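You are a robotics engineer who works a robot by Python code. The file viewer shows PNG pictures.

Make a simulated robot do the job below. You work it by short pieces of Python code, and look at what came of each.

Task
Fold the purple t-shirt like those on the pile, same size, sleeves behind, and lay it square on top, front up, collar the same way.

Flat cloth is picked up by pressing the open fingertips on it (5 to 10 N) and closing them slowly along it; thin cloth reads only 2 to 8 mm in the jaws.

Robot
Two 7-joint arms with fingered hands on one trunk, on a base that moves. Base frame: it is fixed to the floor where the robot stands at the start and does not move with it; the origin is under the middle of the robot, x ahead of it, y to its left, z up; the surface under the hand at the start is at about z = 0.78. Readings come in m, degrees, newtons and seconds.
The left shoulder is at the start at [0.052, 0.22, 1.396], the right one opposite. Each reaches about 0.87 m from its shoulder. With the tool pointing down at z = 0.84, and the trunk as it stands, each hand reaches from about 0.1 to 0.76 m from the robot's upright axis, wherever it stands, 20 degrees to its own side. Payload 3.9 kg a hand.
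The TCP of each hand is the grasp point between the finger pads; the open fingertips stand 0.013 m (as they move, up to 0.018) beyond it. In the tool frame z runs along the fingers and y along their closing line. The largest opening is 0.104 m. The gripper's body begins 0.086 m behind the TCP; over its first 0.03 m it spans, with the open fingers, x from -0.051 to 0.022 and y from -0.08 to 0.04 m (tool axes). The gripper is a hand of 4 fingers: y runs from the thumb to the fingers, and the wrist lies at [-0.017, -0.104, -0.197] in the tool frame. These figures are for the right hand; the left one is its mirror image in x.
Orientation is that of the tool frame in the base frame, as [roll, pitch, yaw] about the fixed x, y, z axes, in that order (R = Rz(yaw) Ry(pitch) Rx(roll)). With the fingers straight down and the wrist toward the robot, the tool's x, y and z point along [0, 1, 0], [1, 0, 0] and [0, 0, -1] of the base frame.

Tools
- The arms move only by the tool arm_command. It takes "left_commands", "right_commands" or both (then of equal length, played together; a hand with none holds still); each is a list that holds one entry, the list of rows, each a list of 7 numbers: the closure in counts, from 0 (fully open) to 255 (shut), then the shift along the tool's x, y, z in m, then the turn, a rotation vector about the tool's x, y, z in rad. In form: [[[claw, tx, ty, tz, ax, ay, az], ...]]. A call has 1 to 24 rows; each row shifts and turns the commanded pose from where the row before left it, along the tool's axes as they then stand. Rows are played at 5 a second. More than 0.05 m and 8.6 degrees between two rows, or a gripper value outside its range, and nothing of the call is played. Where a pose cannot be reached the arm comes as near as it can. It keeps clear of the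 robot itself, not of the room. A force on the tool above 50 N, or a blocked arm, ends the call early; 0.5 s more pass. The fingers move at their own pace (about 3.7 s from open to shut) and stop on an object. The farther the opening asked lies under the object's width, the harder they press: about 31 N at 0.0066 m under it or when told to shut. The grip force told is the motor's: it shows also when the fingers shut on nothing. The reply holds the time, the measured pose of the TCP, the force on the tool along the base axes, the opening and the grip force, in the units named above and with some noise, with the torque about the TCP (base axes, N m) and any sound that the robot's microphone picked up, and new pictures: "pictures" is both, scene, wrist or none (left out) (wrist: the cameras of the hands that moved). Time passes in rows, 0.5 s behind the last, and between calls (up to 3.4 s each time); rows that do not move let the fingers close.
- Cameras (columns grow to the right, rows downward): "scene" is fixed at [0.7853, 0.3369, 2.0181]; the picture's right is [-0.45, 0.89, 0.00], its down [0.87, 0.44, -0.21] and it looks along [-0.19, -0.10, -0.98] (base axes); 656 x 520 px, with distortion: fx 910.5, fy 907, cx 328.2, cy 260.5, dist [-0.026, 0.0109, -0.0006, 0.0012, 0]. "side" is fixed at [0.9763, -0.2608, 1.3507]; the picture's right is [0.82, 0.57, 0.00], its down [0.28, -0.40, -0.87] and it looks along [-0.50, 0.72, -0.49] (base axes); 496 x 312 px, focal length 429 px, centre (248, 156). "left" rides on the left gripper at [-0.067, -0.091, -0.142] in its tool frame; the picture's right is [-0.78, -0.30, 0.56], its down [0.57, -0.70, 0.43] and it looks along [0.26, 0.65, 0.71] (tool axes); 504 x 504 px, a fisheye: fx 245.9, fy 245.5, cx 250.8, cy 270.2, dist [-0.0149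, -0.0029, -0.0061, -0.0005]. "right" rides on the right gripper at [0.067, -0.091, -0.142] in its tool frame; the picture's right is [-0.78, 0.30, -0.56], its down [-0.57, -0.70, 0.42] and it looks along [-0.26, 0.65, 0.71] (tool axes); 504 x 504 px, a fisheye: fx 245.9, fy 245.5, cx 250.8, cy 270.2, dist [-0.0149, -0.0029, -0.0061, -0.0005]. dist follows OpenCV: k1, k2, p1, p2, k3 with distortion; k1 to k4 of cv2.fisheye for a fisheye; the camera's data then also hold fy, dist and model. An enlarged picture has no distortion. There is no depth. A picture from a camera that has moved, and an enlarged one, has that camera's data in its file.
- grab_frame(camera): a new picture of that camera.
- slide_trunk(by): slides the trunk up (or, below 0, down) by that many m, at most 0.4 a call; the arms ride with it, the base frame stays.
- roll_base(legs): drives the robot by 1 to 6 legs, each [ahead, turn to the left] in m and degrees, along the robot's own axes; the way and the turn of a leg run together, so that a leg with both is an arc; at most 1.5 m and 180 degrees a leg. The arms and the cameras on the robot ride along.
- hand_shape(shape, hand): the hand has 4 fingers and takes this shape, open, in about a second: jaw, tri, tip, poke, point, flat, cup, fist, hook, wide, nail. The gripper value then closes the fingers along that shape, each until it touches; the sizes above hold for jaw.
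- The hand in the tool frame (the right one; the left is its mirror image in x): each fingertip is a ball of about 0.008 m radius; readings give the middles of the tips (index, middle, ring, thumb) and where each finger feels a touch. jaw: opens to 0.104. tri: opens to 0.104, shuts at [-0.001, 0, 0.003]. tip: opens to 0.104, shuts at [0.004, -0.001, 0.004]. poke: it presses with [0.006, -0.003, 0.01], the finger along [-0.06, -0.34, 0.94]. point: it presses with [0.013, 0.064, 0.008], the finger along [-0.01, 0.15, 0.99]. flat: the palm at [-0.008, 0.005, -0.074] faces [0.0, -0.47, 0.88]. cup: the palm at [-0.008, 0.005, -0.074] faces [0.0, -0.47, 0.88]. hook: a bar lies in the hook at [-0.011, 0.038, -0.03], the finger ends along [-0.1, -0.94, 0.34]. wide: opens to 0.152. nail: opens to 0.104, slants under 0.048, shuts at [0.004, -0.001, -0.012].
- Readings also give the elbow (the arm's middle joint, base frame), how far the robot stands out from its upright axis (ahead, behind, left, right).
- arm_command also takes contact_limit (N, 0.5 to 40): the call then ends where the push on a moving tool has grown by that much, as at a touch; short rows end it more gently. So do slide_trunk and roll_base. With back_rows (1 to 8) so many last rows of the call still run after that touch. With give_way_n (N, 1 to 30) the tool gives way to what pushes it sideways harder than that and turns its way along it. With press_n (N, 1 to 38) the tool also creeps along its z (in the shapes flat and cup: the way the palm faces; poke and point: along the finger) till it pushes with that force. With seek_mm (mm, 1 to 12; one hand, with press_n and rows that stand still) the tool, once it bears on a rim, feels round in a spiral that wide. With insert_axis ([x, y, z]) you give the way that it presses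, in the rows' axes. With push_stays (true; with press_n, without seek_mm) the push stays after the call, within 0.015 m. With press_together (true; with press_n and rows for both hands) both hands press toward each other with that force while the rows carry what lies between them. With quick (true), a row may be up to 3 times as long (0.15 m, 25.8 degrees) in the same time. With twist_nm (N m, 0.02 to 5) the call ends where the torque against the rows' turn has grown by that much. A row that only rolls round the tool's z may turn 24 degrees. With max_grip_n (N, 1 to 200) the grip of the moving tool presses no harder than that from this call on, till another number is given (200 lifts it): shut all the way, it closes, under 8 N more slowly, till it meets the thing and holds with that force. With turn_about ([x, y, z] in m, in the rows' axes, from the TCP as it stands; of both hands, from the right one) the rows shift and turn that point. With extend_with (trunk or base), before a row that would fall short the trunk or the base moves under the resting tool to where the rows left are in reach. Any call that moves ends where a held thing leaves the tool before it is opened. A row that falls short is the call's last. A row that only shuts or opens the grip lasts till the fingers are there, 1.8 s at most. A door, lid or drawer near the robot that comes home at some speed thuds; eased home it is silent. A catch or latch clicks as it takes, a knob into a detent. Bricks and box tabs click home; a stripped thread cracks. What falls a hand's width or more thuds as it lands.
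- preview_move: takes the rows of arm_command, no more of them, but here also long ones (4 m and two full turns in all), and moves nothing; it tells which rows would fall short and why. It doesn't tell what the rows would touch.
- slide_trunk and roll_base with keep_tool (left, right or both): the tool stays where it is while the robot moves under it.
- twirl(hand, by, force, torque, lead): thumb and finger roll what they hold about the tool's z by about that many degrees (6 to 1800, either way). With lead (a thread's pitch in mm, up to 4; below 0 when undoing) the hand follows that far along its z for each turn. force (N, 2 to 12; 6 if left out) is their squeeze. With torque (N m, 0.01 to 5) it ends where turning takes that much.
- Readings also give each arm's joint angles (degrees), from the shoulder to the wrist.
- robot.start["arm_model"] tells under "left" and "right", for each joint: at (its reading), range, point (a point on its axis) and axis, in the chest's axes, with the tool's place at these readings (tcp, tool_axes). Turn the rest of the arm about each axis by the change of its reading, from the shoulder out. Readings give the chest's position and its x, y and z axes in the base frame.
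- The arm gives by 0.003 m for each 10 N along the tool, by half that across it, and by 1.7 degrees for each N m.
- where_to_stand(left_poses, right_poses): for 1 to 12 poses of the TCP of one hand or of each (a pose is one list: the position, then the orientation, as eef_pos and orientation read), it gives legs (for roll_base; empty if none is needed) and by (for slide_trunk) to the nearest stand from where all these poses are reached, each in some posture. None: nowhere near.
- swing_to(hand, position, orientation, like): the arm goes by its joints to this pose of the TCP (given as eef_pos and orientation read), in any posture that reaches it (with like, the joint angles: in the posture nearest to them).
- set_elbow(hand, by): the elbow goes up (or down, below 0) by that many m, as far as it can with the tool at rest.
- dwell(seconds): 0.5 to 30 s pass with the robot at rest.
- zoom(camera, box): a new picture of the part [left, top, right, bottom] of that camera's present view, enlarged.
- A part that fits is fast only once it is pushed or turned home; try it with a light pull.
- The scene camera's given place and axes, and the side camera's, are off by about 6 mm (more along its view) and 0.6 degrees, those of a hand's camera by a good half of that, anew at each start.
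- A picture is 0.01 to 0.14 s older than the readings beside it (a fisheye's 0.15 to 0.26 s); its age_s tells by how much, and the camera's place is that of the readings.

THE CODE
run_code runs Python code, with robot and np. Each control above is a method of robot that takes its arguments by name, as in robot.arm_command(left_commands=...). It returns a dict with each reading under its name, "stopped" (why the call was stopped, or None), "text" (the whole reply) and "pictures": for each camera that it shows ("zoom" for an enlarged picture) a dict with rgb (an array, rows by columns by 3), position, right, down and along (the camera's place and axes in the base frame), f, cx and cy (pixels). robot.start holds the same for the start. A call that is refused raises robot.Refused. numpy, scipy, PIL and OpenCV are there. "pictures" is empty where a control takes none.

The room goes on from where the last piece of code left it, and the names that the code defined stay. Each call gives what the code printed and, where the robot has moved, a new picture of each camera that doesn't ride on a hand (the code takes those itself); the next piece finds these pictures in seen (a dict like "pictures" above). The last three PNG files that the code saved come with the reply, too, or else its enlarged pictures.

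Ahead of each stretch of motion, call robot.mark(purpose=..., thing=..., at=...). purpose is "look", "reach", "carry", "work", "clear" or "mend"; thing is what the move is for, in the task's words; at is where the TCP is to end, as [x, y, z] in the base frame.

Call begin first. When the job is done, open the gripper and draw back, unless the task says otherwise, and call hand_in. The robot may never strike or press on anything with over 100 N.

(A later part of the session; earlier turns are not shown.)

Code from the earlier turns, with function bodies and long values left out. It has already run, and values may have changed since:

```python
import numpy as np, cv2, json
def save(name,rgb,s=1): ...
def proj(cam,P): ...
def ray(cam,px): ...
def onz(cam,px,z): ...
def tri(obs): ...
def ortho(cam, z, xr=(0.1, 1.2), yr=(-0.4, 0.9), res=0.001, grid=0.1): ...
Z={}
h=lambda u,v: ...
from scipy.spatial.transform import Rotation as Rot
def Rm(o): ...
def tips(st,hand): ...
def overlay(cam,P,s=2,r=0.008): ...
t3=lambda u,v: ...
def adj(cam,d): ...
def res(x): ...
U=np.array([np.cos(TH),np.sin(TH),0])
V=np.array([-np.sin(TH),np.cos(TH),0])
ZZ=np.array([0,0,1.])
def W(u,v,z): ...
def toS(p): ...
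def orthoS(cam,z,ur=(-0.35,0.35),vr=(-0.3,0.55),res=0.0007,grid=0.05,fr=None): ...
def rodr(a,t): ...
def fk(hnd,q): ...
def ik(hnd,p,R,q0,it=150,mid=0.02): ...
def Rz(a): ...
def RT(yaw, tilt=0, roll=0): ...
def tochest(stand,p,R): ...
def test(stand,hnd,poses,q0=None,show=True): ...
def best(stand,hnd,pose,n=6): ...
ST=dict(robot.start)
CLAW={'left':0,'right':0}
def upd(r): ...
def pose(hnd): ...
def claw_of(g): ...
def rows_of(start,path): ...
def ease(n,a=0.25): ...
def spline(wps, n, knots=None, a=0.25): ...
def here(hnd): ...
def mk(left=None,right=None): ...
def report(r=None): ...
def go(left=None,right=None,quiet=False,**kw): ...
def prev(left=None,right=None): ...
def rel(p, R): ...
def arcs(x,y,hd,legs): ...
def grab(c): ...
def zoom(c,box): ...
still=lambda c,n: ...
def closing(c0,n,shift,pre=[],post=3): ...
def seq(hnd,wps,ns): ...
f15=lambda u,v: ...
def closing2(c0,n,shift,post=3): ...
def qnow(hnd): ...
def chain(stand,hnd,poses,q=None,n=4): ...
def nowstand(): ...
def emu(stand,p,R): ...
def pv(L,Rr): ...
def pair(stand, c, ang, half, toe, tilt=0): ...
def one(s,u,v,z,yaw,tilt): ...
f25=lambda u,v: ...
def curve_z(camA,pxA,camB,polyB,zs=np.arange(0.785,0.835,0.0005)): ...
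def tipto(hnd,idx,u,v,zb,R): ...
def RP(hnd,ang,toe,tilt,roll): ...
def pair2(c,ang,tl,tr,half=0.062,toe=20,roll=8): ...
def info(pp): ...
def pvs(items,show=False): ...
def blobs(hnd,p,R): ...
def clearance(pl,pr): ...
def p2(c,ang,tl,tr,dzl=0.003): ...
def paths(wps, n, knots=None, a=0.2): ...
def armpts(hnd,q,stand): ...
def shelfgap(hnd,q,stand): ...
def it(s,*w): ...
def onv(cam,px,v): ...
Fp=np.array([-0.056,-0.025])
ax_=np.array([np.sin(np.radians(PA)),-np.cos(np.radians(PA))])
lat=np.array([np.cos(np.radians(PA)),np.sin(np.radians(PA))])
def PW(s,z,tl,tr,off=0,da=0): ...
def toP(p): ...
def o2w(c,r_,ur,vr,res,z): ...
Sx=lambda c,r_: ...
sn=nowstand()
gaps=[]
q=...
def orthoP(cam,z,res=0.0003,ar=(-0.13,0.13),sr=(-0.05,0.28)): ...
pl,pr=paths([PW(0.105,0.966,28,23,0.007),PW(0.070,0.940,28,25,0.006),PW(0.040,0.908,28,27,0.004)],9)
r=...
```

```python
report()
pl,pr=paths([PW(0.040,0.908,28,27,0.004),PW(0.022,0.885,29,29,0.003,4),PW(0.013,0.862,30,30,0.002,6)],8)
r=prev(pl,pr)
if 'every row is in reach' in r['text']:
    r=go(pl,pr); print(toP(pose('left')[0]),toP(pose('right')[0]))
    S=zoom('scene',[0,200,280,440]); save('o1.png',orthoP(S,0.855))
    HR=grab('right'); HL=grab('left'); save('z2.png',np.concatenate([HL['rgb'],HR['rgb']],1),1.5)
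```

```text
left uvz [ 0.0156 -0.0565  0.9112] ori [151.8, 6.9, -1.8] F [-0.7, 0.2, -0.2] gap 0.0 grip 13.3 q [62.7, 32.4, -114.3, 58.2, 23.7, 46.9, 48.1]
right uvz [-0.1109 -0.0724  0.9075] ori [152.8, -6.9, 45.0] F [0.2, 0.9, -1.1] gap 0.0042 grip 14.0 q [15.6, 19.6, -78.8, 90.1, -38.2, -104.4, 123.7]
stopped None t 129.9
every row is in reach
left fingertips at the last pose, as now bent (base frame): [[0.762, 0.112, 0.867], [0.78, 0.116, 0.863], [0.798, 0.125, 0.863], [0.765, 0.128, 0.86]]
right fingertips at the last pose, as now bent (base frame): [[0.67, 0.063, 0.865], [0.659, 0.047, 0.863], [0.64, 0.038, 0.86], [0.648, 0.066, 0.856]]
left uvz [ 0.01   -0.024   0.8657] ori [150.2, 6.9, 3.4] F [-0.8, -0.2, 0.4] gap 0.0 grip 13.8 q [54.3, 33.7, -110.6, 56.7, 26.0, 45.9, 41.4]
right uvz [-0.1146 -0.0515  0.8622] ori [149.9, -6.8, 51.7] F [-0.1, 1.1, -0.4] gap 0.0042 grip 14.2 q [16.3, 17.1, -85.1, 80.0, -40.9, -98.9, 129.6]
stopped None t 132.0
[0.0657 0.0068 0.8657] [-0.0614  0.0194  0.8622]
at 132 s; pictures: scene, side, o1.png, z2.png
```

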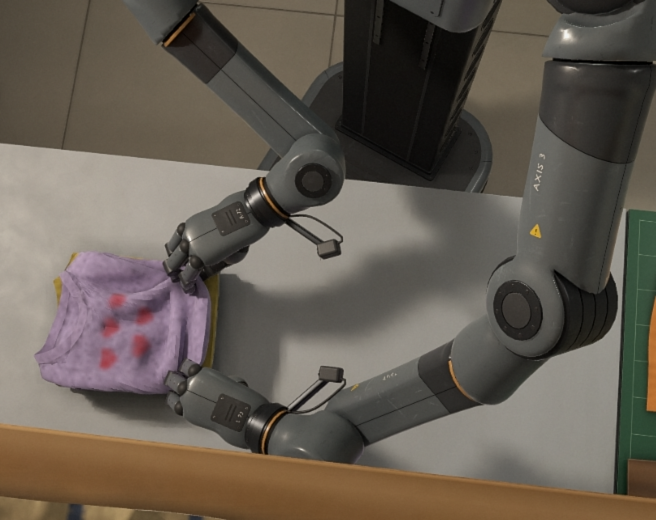

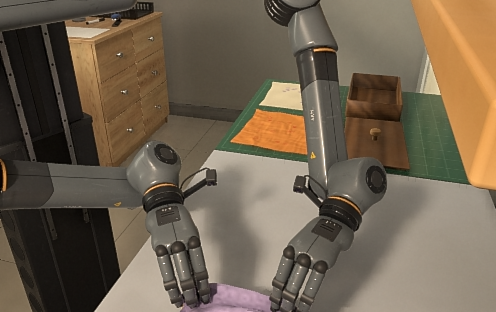

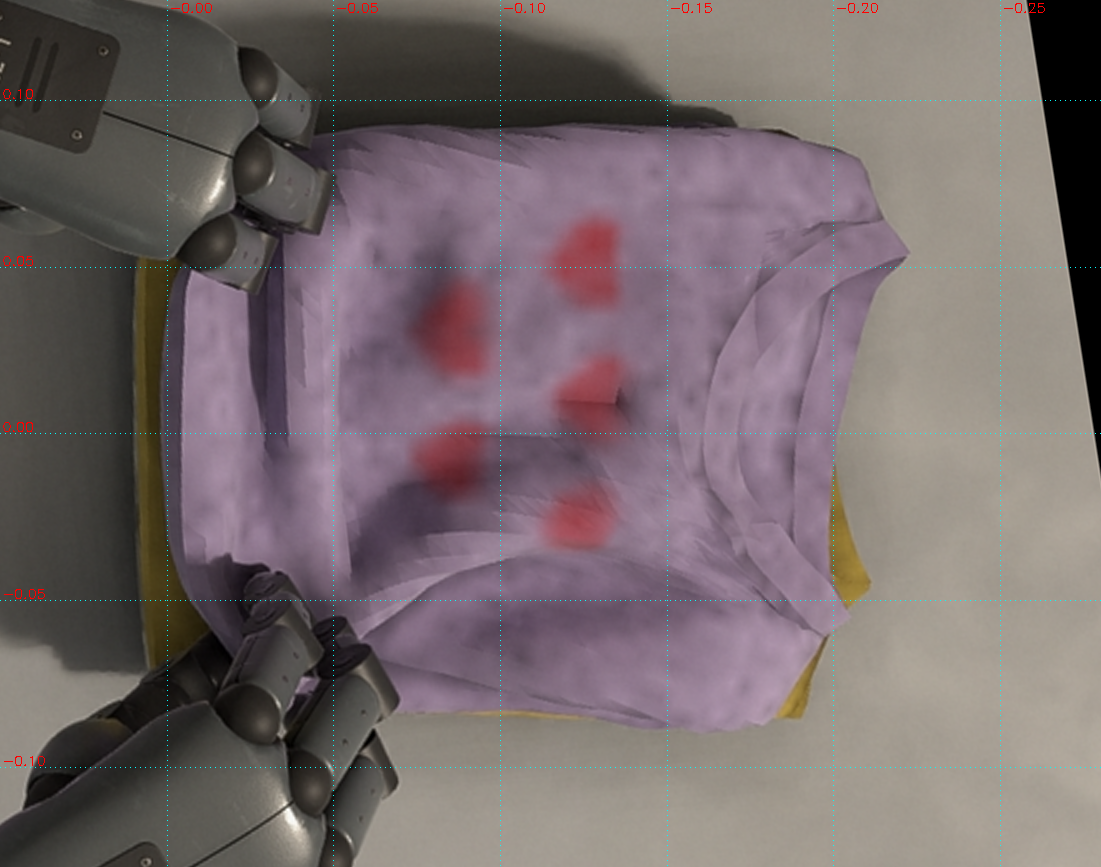

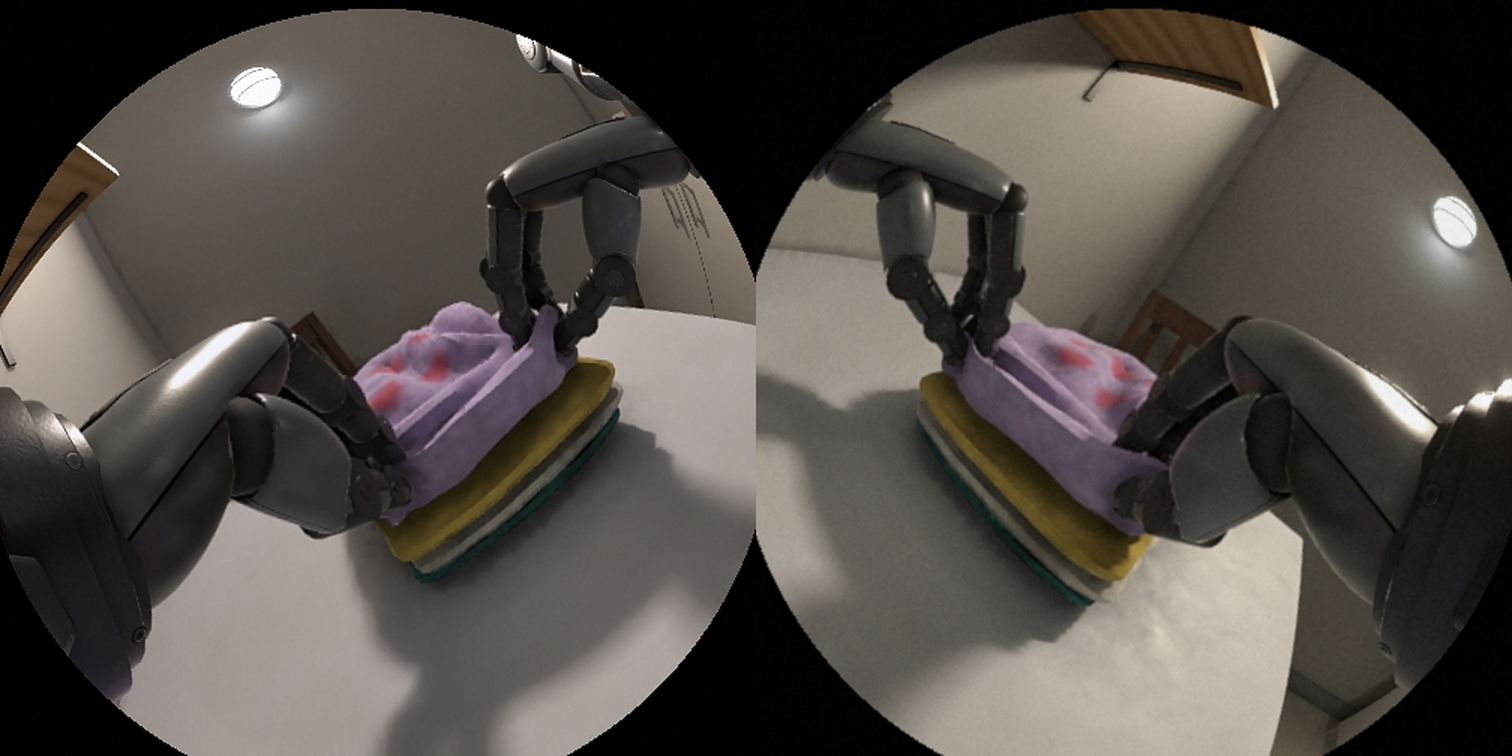

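```python
robot.mark(purpose='clear',thing='folded purple t-shirt on the pile',at=[float(x) for x in W(-0.125,0.02,0.92)])
back=-(ax_[0]*U+ax_[1]*V); g3=claw_of(0.032)
def rel_path(hnd):
    p,R,_=here(hnd); a=(p+0.009*back+0.005*ZZ,R,g3)
    R2=R@Rot.from_euler('x',12,degrees=True).as_matrix()
    return seq(hnd,[a],[7])+spline([a,(p+0.04*back+0.010*ZZ,R,g3),(p+0.075*back+0.055*ZZ,R2,g3)],9,a=0.15)
pl,pr=rel_path('left'),rel_path('right')
r=prev(pl,pr)
if 'every row is in reach' in r['text']:
    r=go(pl,pr)
    S=zoom('scene',[0,200,280,440]); save('o1.png',orthoP(S,0.86))
    HR=grab('right'); HL=grab('left')
    Z['c1']=zoom('left',[210,170,440,400]); save('z1.png',Z['c1']['rgb'],2)
    Z['c2']=zoom('right',[60,170,290,400]); save('z2.png',Z['c2']['rgb'],2)
```

```text
every row is in reach
left fingertips at the last pose, as now bent (base frame): [[0.734, 0.182, 0.92], [0.752, 0.186, 0.917], [0.77, 0.194, 0.917], [0.737, 0.199, 0.916]]
right fingertips at the last pose, as now bent (base frame): [[0.642, 0.132, 0.917], [0.631, 0.117, 0.915], [0.613, 0.108, 0.914], [0.62, 0.137, 0.912]]
left uvz [0.0017 0.0509 0.9203] ori [161.8, 7.0, 3.4] F [-0.3, 0.2, -0.1] gap 0.0283 grip 0.2 q [65.3, 54.1, -115.8, 83.9, 15.8, 33.4, 49.2]
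right uvz [-0.1238  0.0227  0.917 ] ori [161.5, -7.0, 51.7] F [-0.5, 0.4, -0.6] gap 0.0311 grip 0.0 q [14.6, 12.4, -82.0, 92.8, -36.0, -103.9, 118.3]
stopped None t 135.9
at 136 s; pictures: scene, side, o1.png, z1.png, z2.png
```

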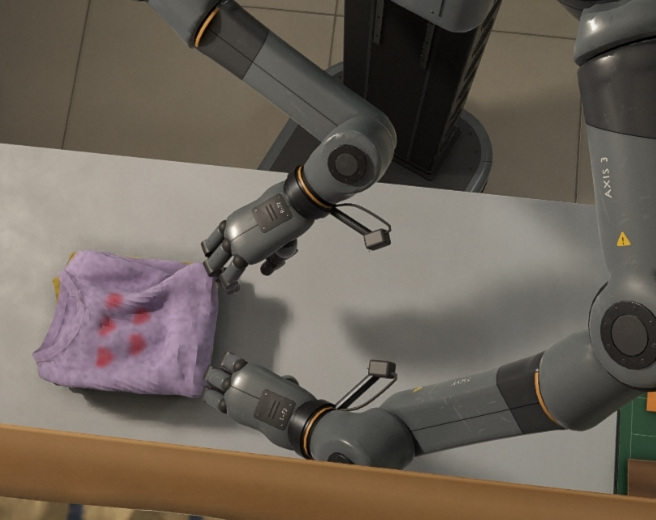

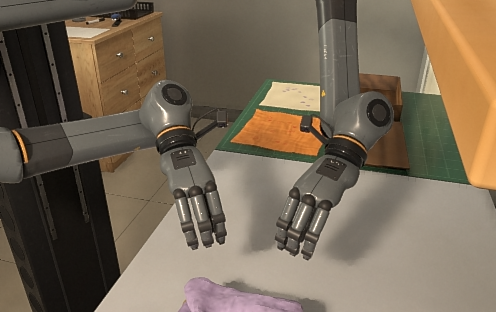

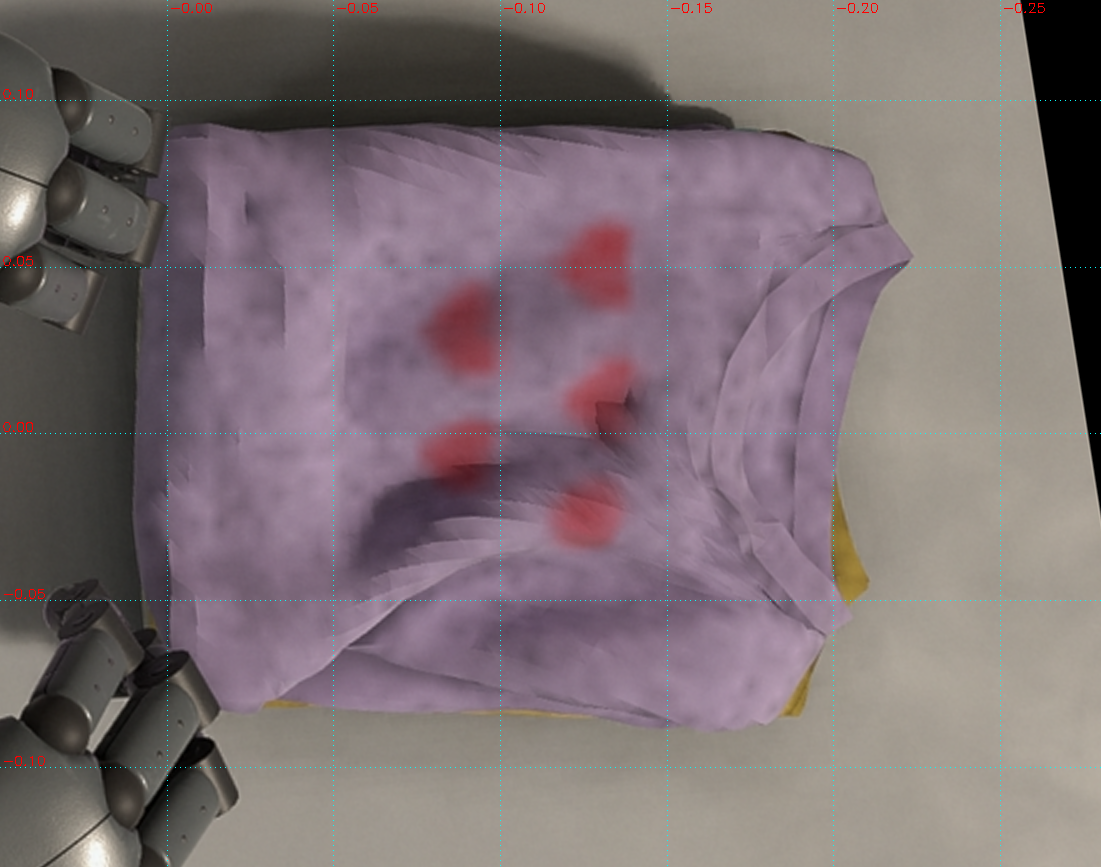

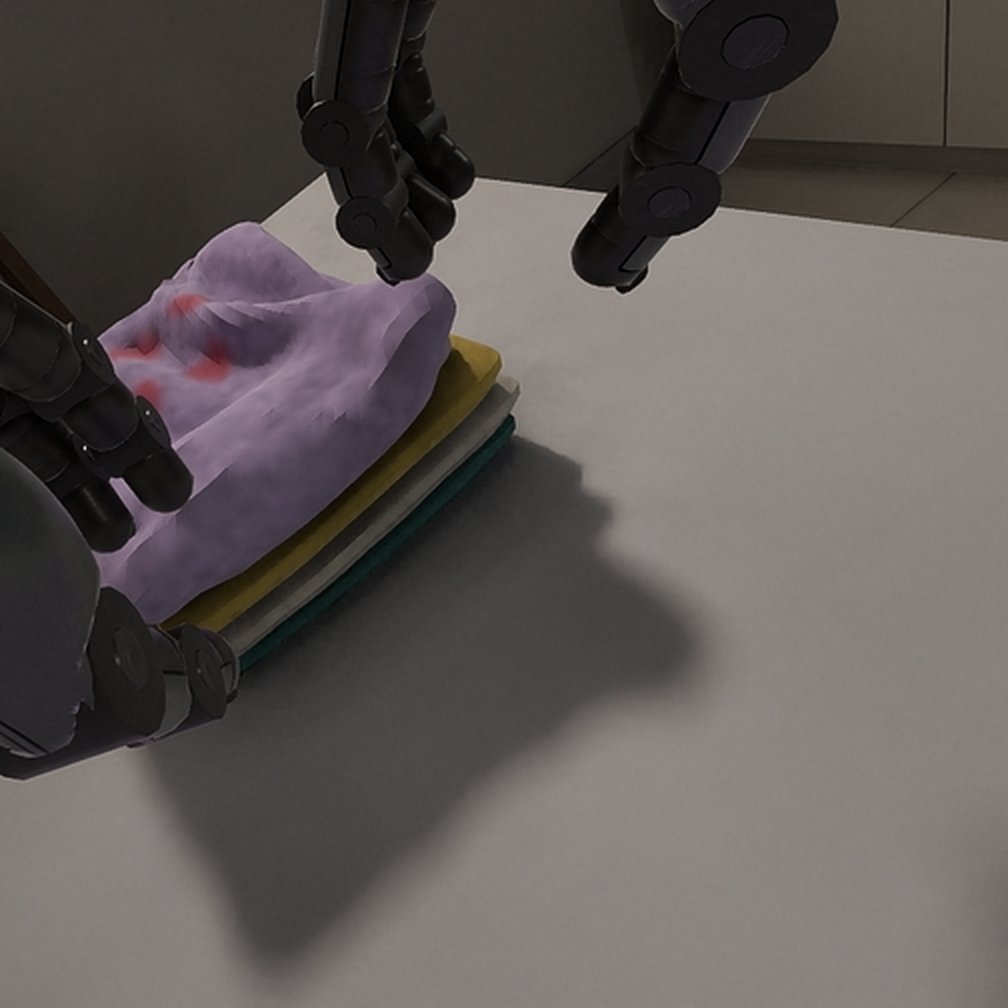

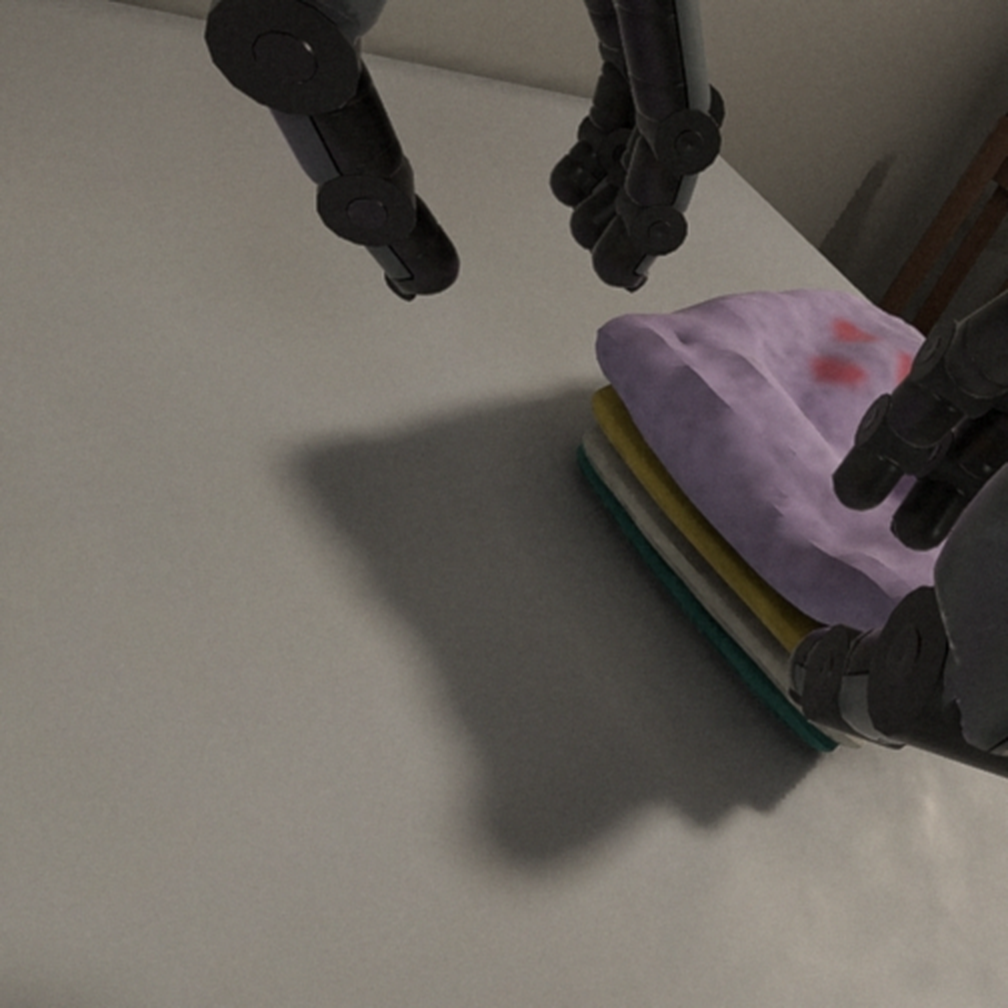

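```python
c1,c2=Z['c1'],Z['c2']
def oP(c,r_,z,res=0.0003,ar=(-0.13,0.13),sr=(-0.05,0.28)):
    a=ar[1]-r_*res; s=sr[0]+c*res; x=Fp+s*ax_+a*lat; return proj(S,W(x[0],x[1],z))
obs={'heart near top':[(S,oP(586,513,0.86)),(c1,h(186,303))],'heart near low':[(S,oP(457,452,0.86)),(c1,h(207,367))],'heart mid':[(S,oP(603,395,0.86)),(c1,h(135,350))],
 'heart far low':[(S,oP(462,330,0.86)),(c2,h(838,371)),(c1,h(148,392))],'heart far top':[(S,oP(602,265,0.86)),(c2,h(848,330))]}
for nm,o in obs.items():
    p,e=tri(o); print(nm,toP(p),np.round(e,4))
def ons(cam,px,s):
    d=ray(cam,px)[0]; c=cam['position']; a=toP(c)[1]; b=toP(c+d)[1]; return toP(c+d*(s-a)/(b-a))
for s in (0.14,0.16,0.18): print('shoulder lump',ons(c1,h(245,222),s))
for s in (0.0,0.015): print('near fold corner',ons(c1,h(428,275),s),'far',ons(c2,h(630,315),s))
for s in (0.06,0.1,0.14): print('far ridge',ons(c2,h(760,291),s))
save('z1.png',zoom('left',[240,225,340,300])['rgb'],2)
save('z4.png',zoom('scene',[20,235,230,410])['rgb'],2)
```

```text
heart near top [-0.0214  0.1207  0.8792] [0.0005 0.0005]
heart near low [-0.0054  0.0865  0.8627] [0.0002 0.0002]
heart mid [0.0126 0.1272 0.8737] [0.0006 0.0006]
heart far low [0.0283 0.0856 0.8705] [0.0039 0.0022 0.0049]
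heart far top [0.0526 0.1281 0.8662] [0.0017 0.0017]
shoulder lump [-0.0764  0.14    0.8849]
shoulder lump [-0.084   0.16    0.8764]
shoulder lump [-0.0916  0.18    0.8679]
near fold corner [-0.0736 -0.      0.8838] far [ 0.08   -0.      0.8691]
near fold corner [-0.083   0.015   0.8731] far [0.0923 0.015  0.8568]
far ridge [0.0713 0.06   0.8834]
far ridge [0.095  0.1    0.8604]
far ridge [0.1188 0.14   0.8374]
at 136 s; pictures: z1.png, z4.png
```

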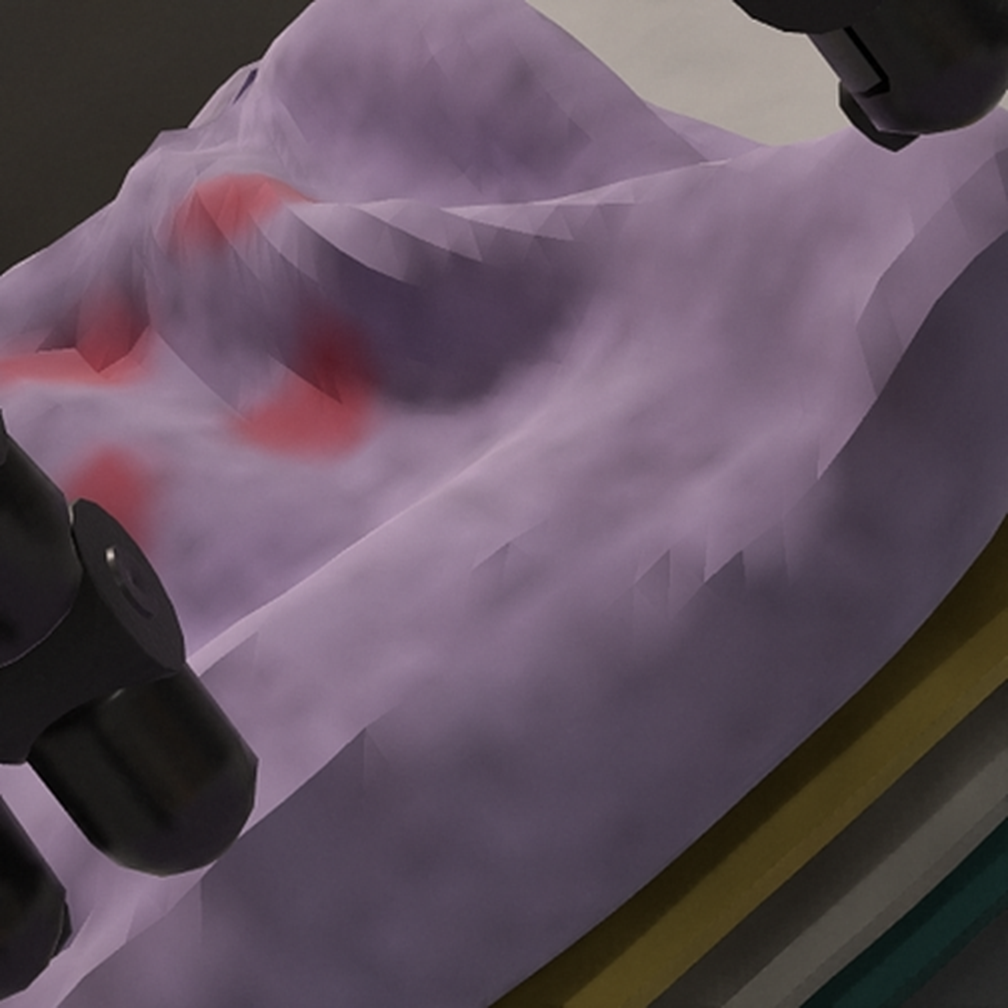

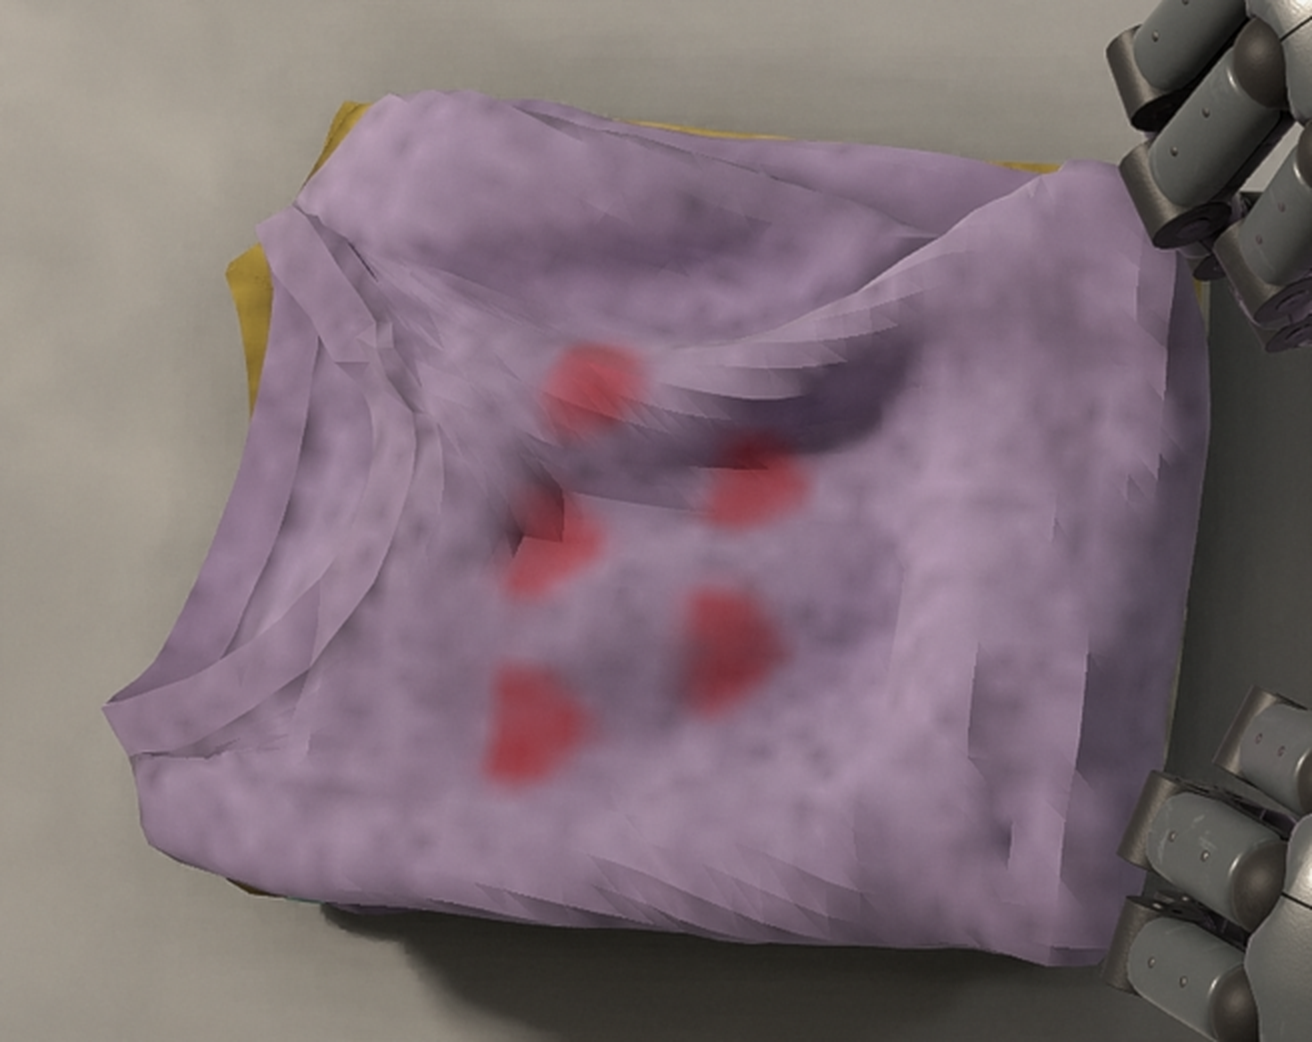

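```python
robot.mark(purpose='work',thing='folded purple t-shirt, pat it flat on the pile',at=[float(x) for x in W(*(Fp+0.095*ax_-0.034*lat),0.81)])
r=upd(robot.hand_shape(shape='flat',hand='right')); CLAW['right']=0; print(ST['right_fingertips'],ST['right_shape'],ST['right_finger_gap'])
palm=np.array([-0.008,0.005,-0.074]); nrm_=np.array([0,-0.47,0.88])
print('tips below palm plane',(np.array(ST['right_fingertips'])-palm)@nrm_+0.008)
def palmpose(a,s,z,yaw,tilt):
    x=Fp+s*ax_+a*lat; R=RT(yaw,tilt); return (W(x[0],x[1],z)-R@palm,R,0)
for yaw in (-80,-70):
    t1=palmpose(-0.042,0.055,0.915,yaw,27); t2=palmpose(-0.042,0.055,0.865,yaw,27)
    print(yaw,toP(t2[0]+np.array(ST['right_fingertips'])@t2[1].T))
    rr=robot.preview_move(right_commands=[rows_of(pose('right'),[t1,t2])]); print(rr['text'].split('\n')[0])
Z['c1']=zoom('left',[200,20,460,280]); save('z1.png',Z['c1']['rgb'],2)
Z['c3']=zoom('side',[120,110,300,290]); save('z3.png',Z['c3']['rgb'],2)
```

```text
[[0.0162, 0.0921, -0.0208], [-0.0115, 0.0984, -0.0117], [-0.0378, 0.0935, -0.02], [0.0453, 0.054, -0.0443]] flat 0.096
tips below palm plane [0.0139 0.0189 0.0139 0.0111]
-80 [[-0.0122  0.1552  0.8571]
 [-0.0393  0.1665  0.8519]
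 [-0.066   0.1599  0.8571]
 [ 0.0144  0.1091  0.8608]]
every row is in reach
-70 [[ 0.0048  0.1485  0.8571]
 [-0.0199  0.1644  0.8519]
 [-0.0474  0.1624  0.8571]
 [ 0.0229  0.0985  0.8608]]
every row is in reach
at 137 s; pictures: scene, side, z1.png, z3.png
```

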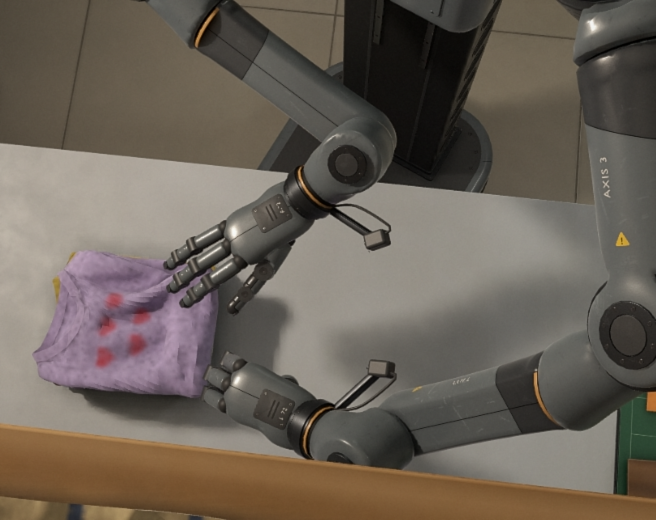

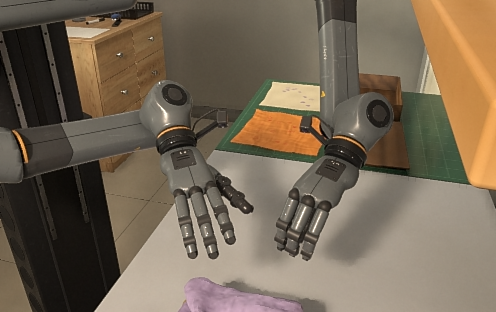

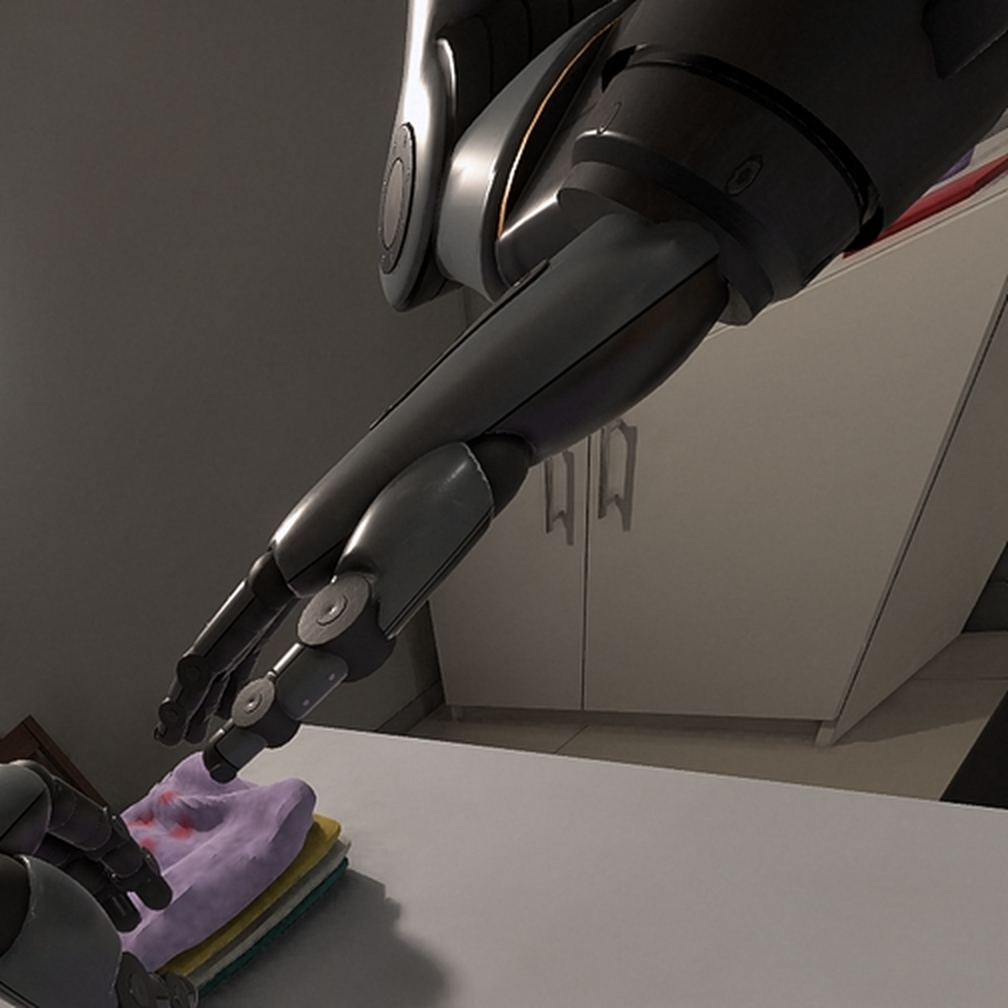

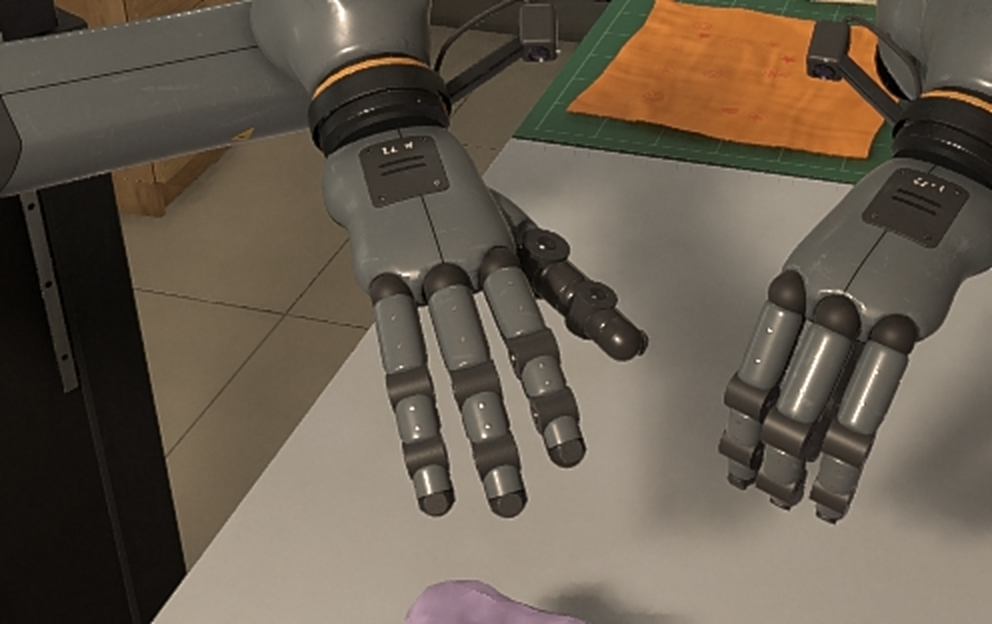

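```python
t1=palmpose(-0.050,0.055,0.925,-78,33); t2=palmpose(-0.046,0.064,0.888,-81,33)
pr=spline([here('right'),t1,t2],13,knots=[0,1,1.35])
pl=spline([here('left'),(W(-0.02,0.17,0.965),RT(-85,12,-4),60),(W(-0.09,0.30,1.0),RT(-55,5),0)],13,knots=[0,1,2.2])
print(clearance(pl,pr)); print(toP(t2[0]+np.array(ST['right_fingertips'])@t2[1].T))
r=prev(pl,pr)
if 'every row is in reach' in r['text'] and clearance(pl,pr).min()>0.005:
    r=go(pl,pr)
    r=upd(robot.arm_command(right_commands=still(0,11),press_n=4)); report(); print(toP(tips(ST,'right')), toP(pose('right')[0]+pose('right')[1]@palm))
    S=zoom('scene',[0,200,280,440]); save('o1.png',orthoP(S,0.86))
    HR=grab('right'); HL=grab('left'); save('z2.png',np.concatenate([HL['rgb'],HR['rgb']],1),1.5)
```

```text
[0.073 0.084 0.092 0.066 0.052 0.058 0.078 0.104 0.11  0.129 0.148 0.16  0.166]
[[-0.0179  0.165   0.8908]
 [-0.0452  0.1763  0.8866]
 [-0.0718  0.1687  0.8909]
 [ 0.0095  0.1192  0.8898]]
every row is in reach
left fingertips at the last pose, as now bent (base frame): [[0.601, 0.389, 0.999], [0.615, 0.404, 0.999], [0.628, 0.42, 1.003], [0.571, 0.427, 0.996]]
right fingertips at the last pose, as now bent (base frame): [[0.748, -0.056, 0.891], [0.727, -0.075, 0.886], [0.699, -0.078, 0.89], [0.756, -0.001, 0.889]]
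left uvz [-0.0897  0.3004  1.0012] ori [174.8, 0.1, 49.6] F [-0.3, 0.3, -0.5] gap 0.1035 grip 0.1 q [-62.7, 90.3, 4.3, 136.1, 12.9, -7.2, 41.9]
right uvz [-0.0814 -0.1285  0.8232] ori [147.0, 0.2, 23.8] F [-1.1, 1.2, -1.0] gap 0.096 grip 0.0 q [22.4, -1.9, -70.6, 44.4, -29.2, -103.0, 135.1]
stopped None t 140.4
left uvz [-0.0897  0.3002  1.001 ] ori [174.9, 0.1, 49.6] F [-0.1, 0.2, -0.5] gap 0.1035 grip 0.1 q [-62.6, 90.4, 4.2, 136.1, 13.0, -7.2, 41.9]
right uvz [-0.0812 -0.1306  0.8045] ori [147.0, 0.3, 23.7] F [-1.2, 1.4, -0.7] gap 0.096 grip 0.1 q [23.4, -5.2, -71.3, 36.3, -28.0, -99.2, 138.1]
stopped None t 142.9
[[-0.0187  0.1676  0.8765]
 [-0.0448  0.1797  0.8779]
 [-0.0737  0.1715  0.8773]
 [ 0.0051  0.1216  0.8741]] [-0.0465  0.0661  0.8693]
at 143 s; pictures: scene, side, o1.png, z2.png
```

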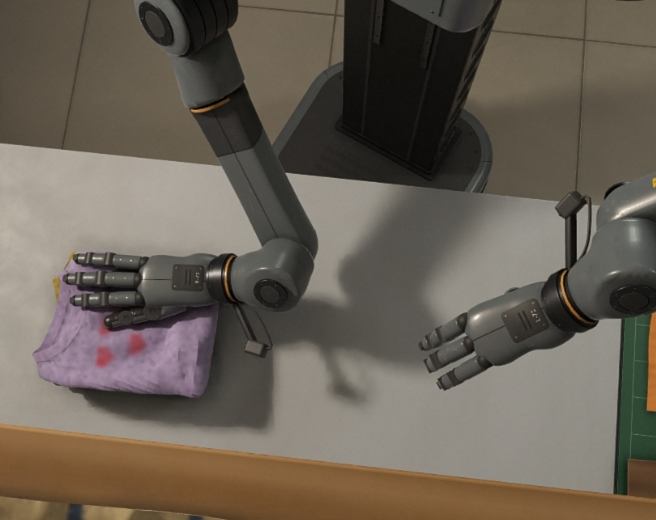

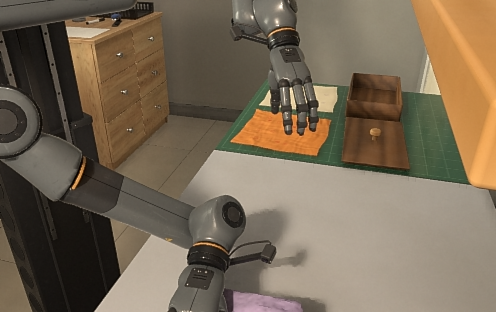

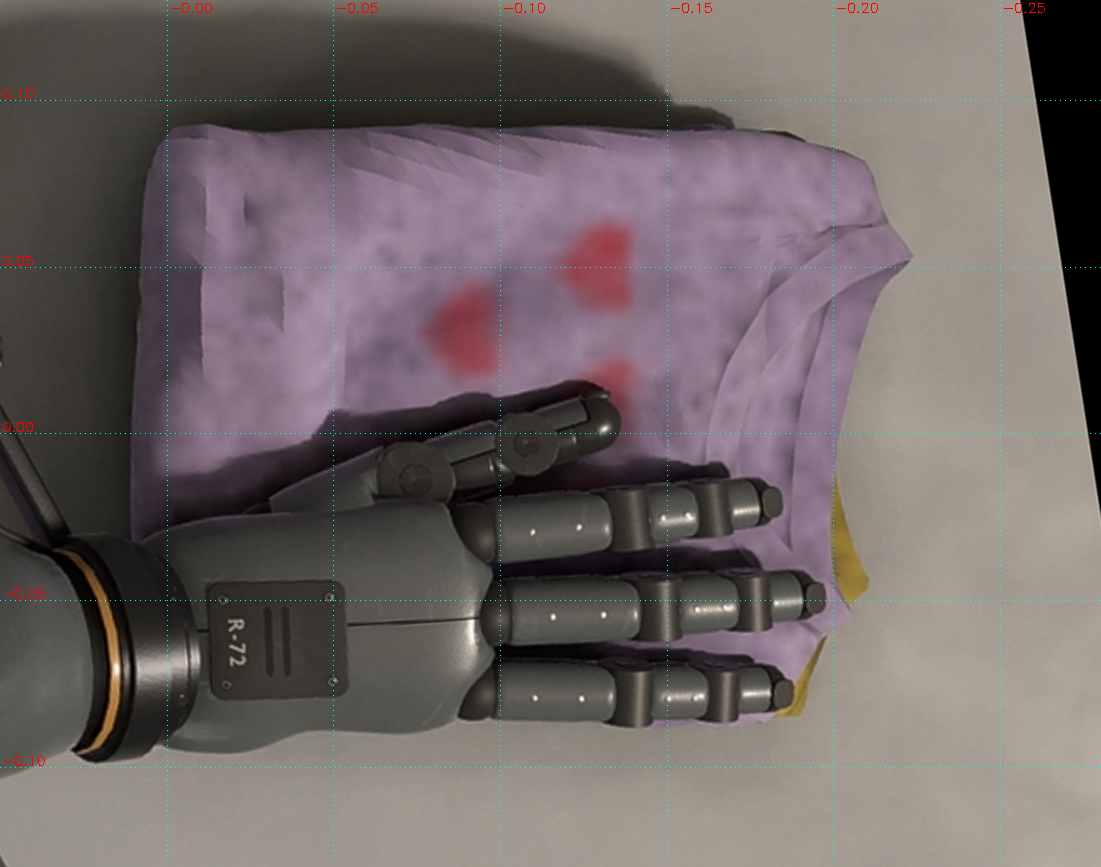

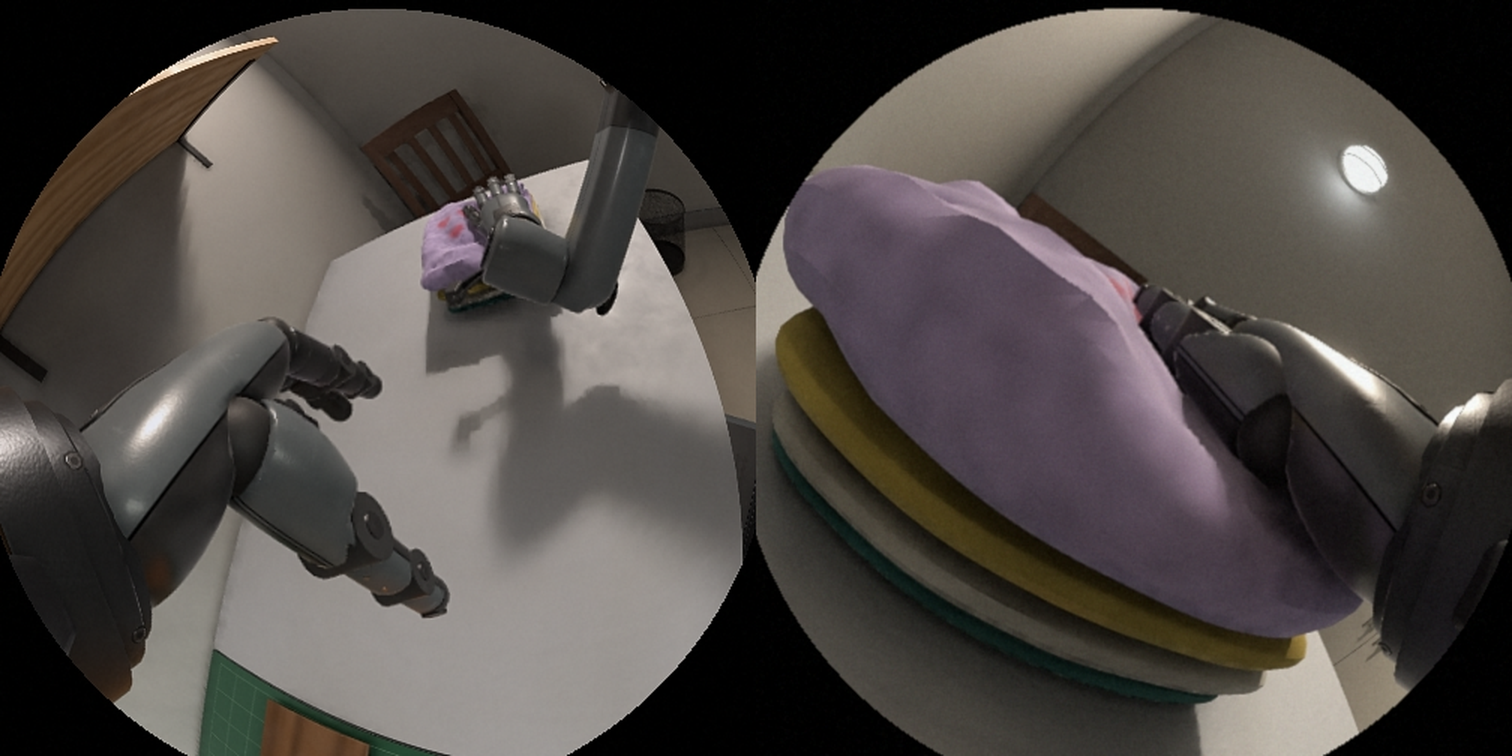

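```python
t3=palmpose(-0.0465,0.066,0.864,-81,29)
pr=seq('right',[t3],[4]); pr+=[pr[-1]]*7
r=prev(None,pr)
if 'every row is in reach' in r['text']:
    r=go(None,pr,press_n=4); print(toP(tips(ST,'right')), toP(pose('right')[0]+pose('right')[1]@palm),ST.get('right_mean force'))
    S=zoom('scene',[0,200,280,440]); save('o1.png',orthoP(S,0.86))
    HR=grab('right'); HL=grab('left'); save('z2.png',np.concatenate([HL['rgb'],HR['rgb']],1),1.5)
```

```text
every row is in reach
right fingertips at the last pose, as now bent (base frame): [[0.75, -0.057, 0.863], [0.729, -0.078, 0.864], [0.699, -0.081, 0.863], [0.754, -0.005, 0.865]]
left uvz [-0.0898  0.3002  1.001 ] ori [174.8, 0.1, 49.5] F [-0.1, 0.4, -0.3] gap 0.1035 grip 0.0 q [-62.8, 90.4, 4.5, 136.1, 13.0, -7.2, 41.9]
right uvz [-0.0817 -0.1254  0.7859] ori [151.0, 0.0, 23.8] F [-1.1, 1.0, 1.0] gap 0.096 grip 0.0 q [24.2, -5.5, -73.1, 34.8, -23.2, -95.6, 139.7]
stopped None t 145.6
[[-0.0186  0.1672  0.8532]
 [-0.0447  0.1795  0.8537]
 [-0.0739  0.1704  0.8549]
 [ 0.0047  0.1215  0.8544]] [-0.0466  0.0655  0.853 ] [-1.12, 0.85, 0.85]
at 146 s; pictures: scene, side, o1.png, z2.png
```

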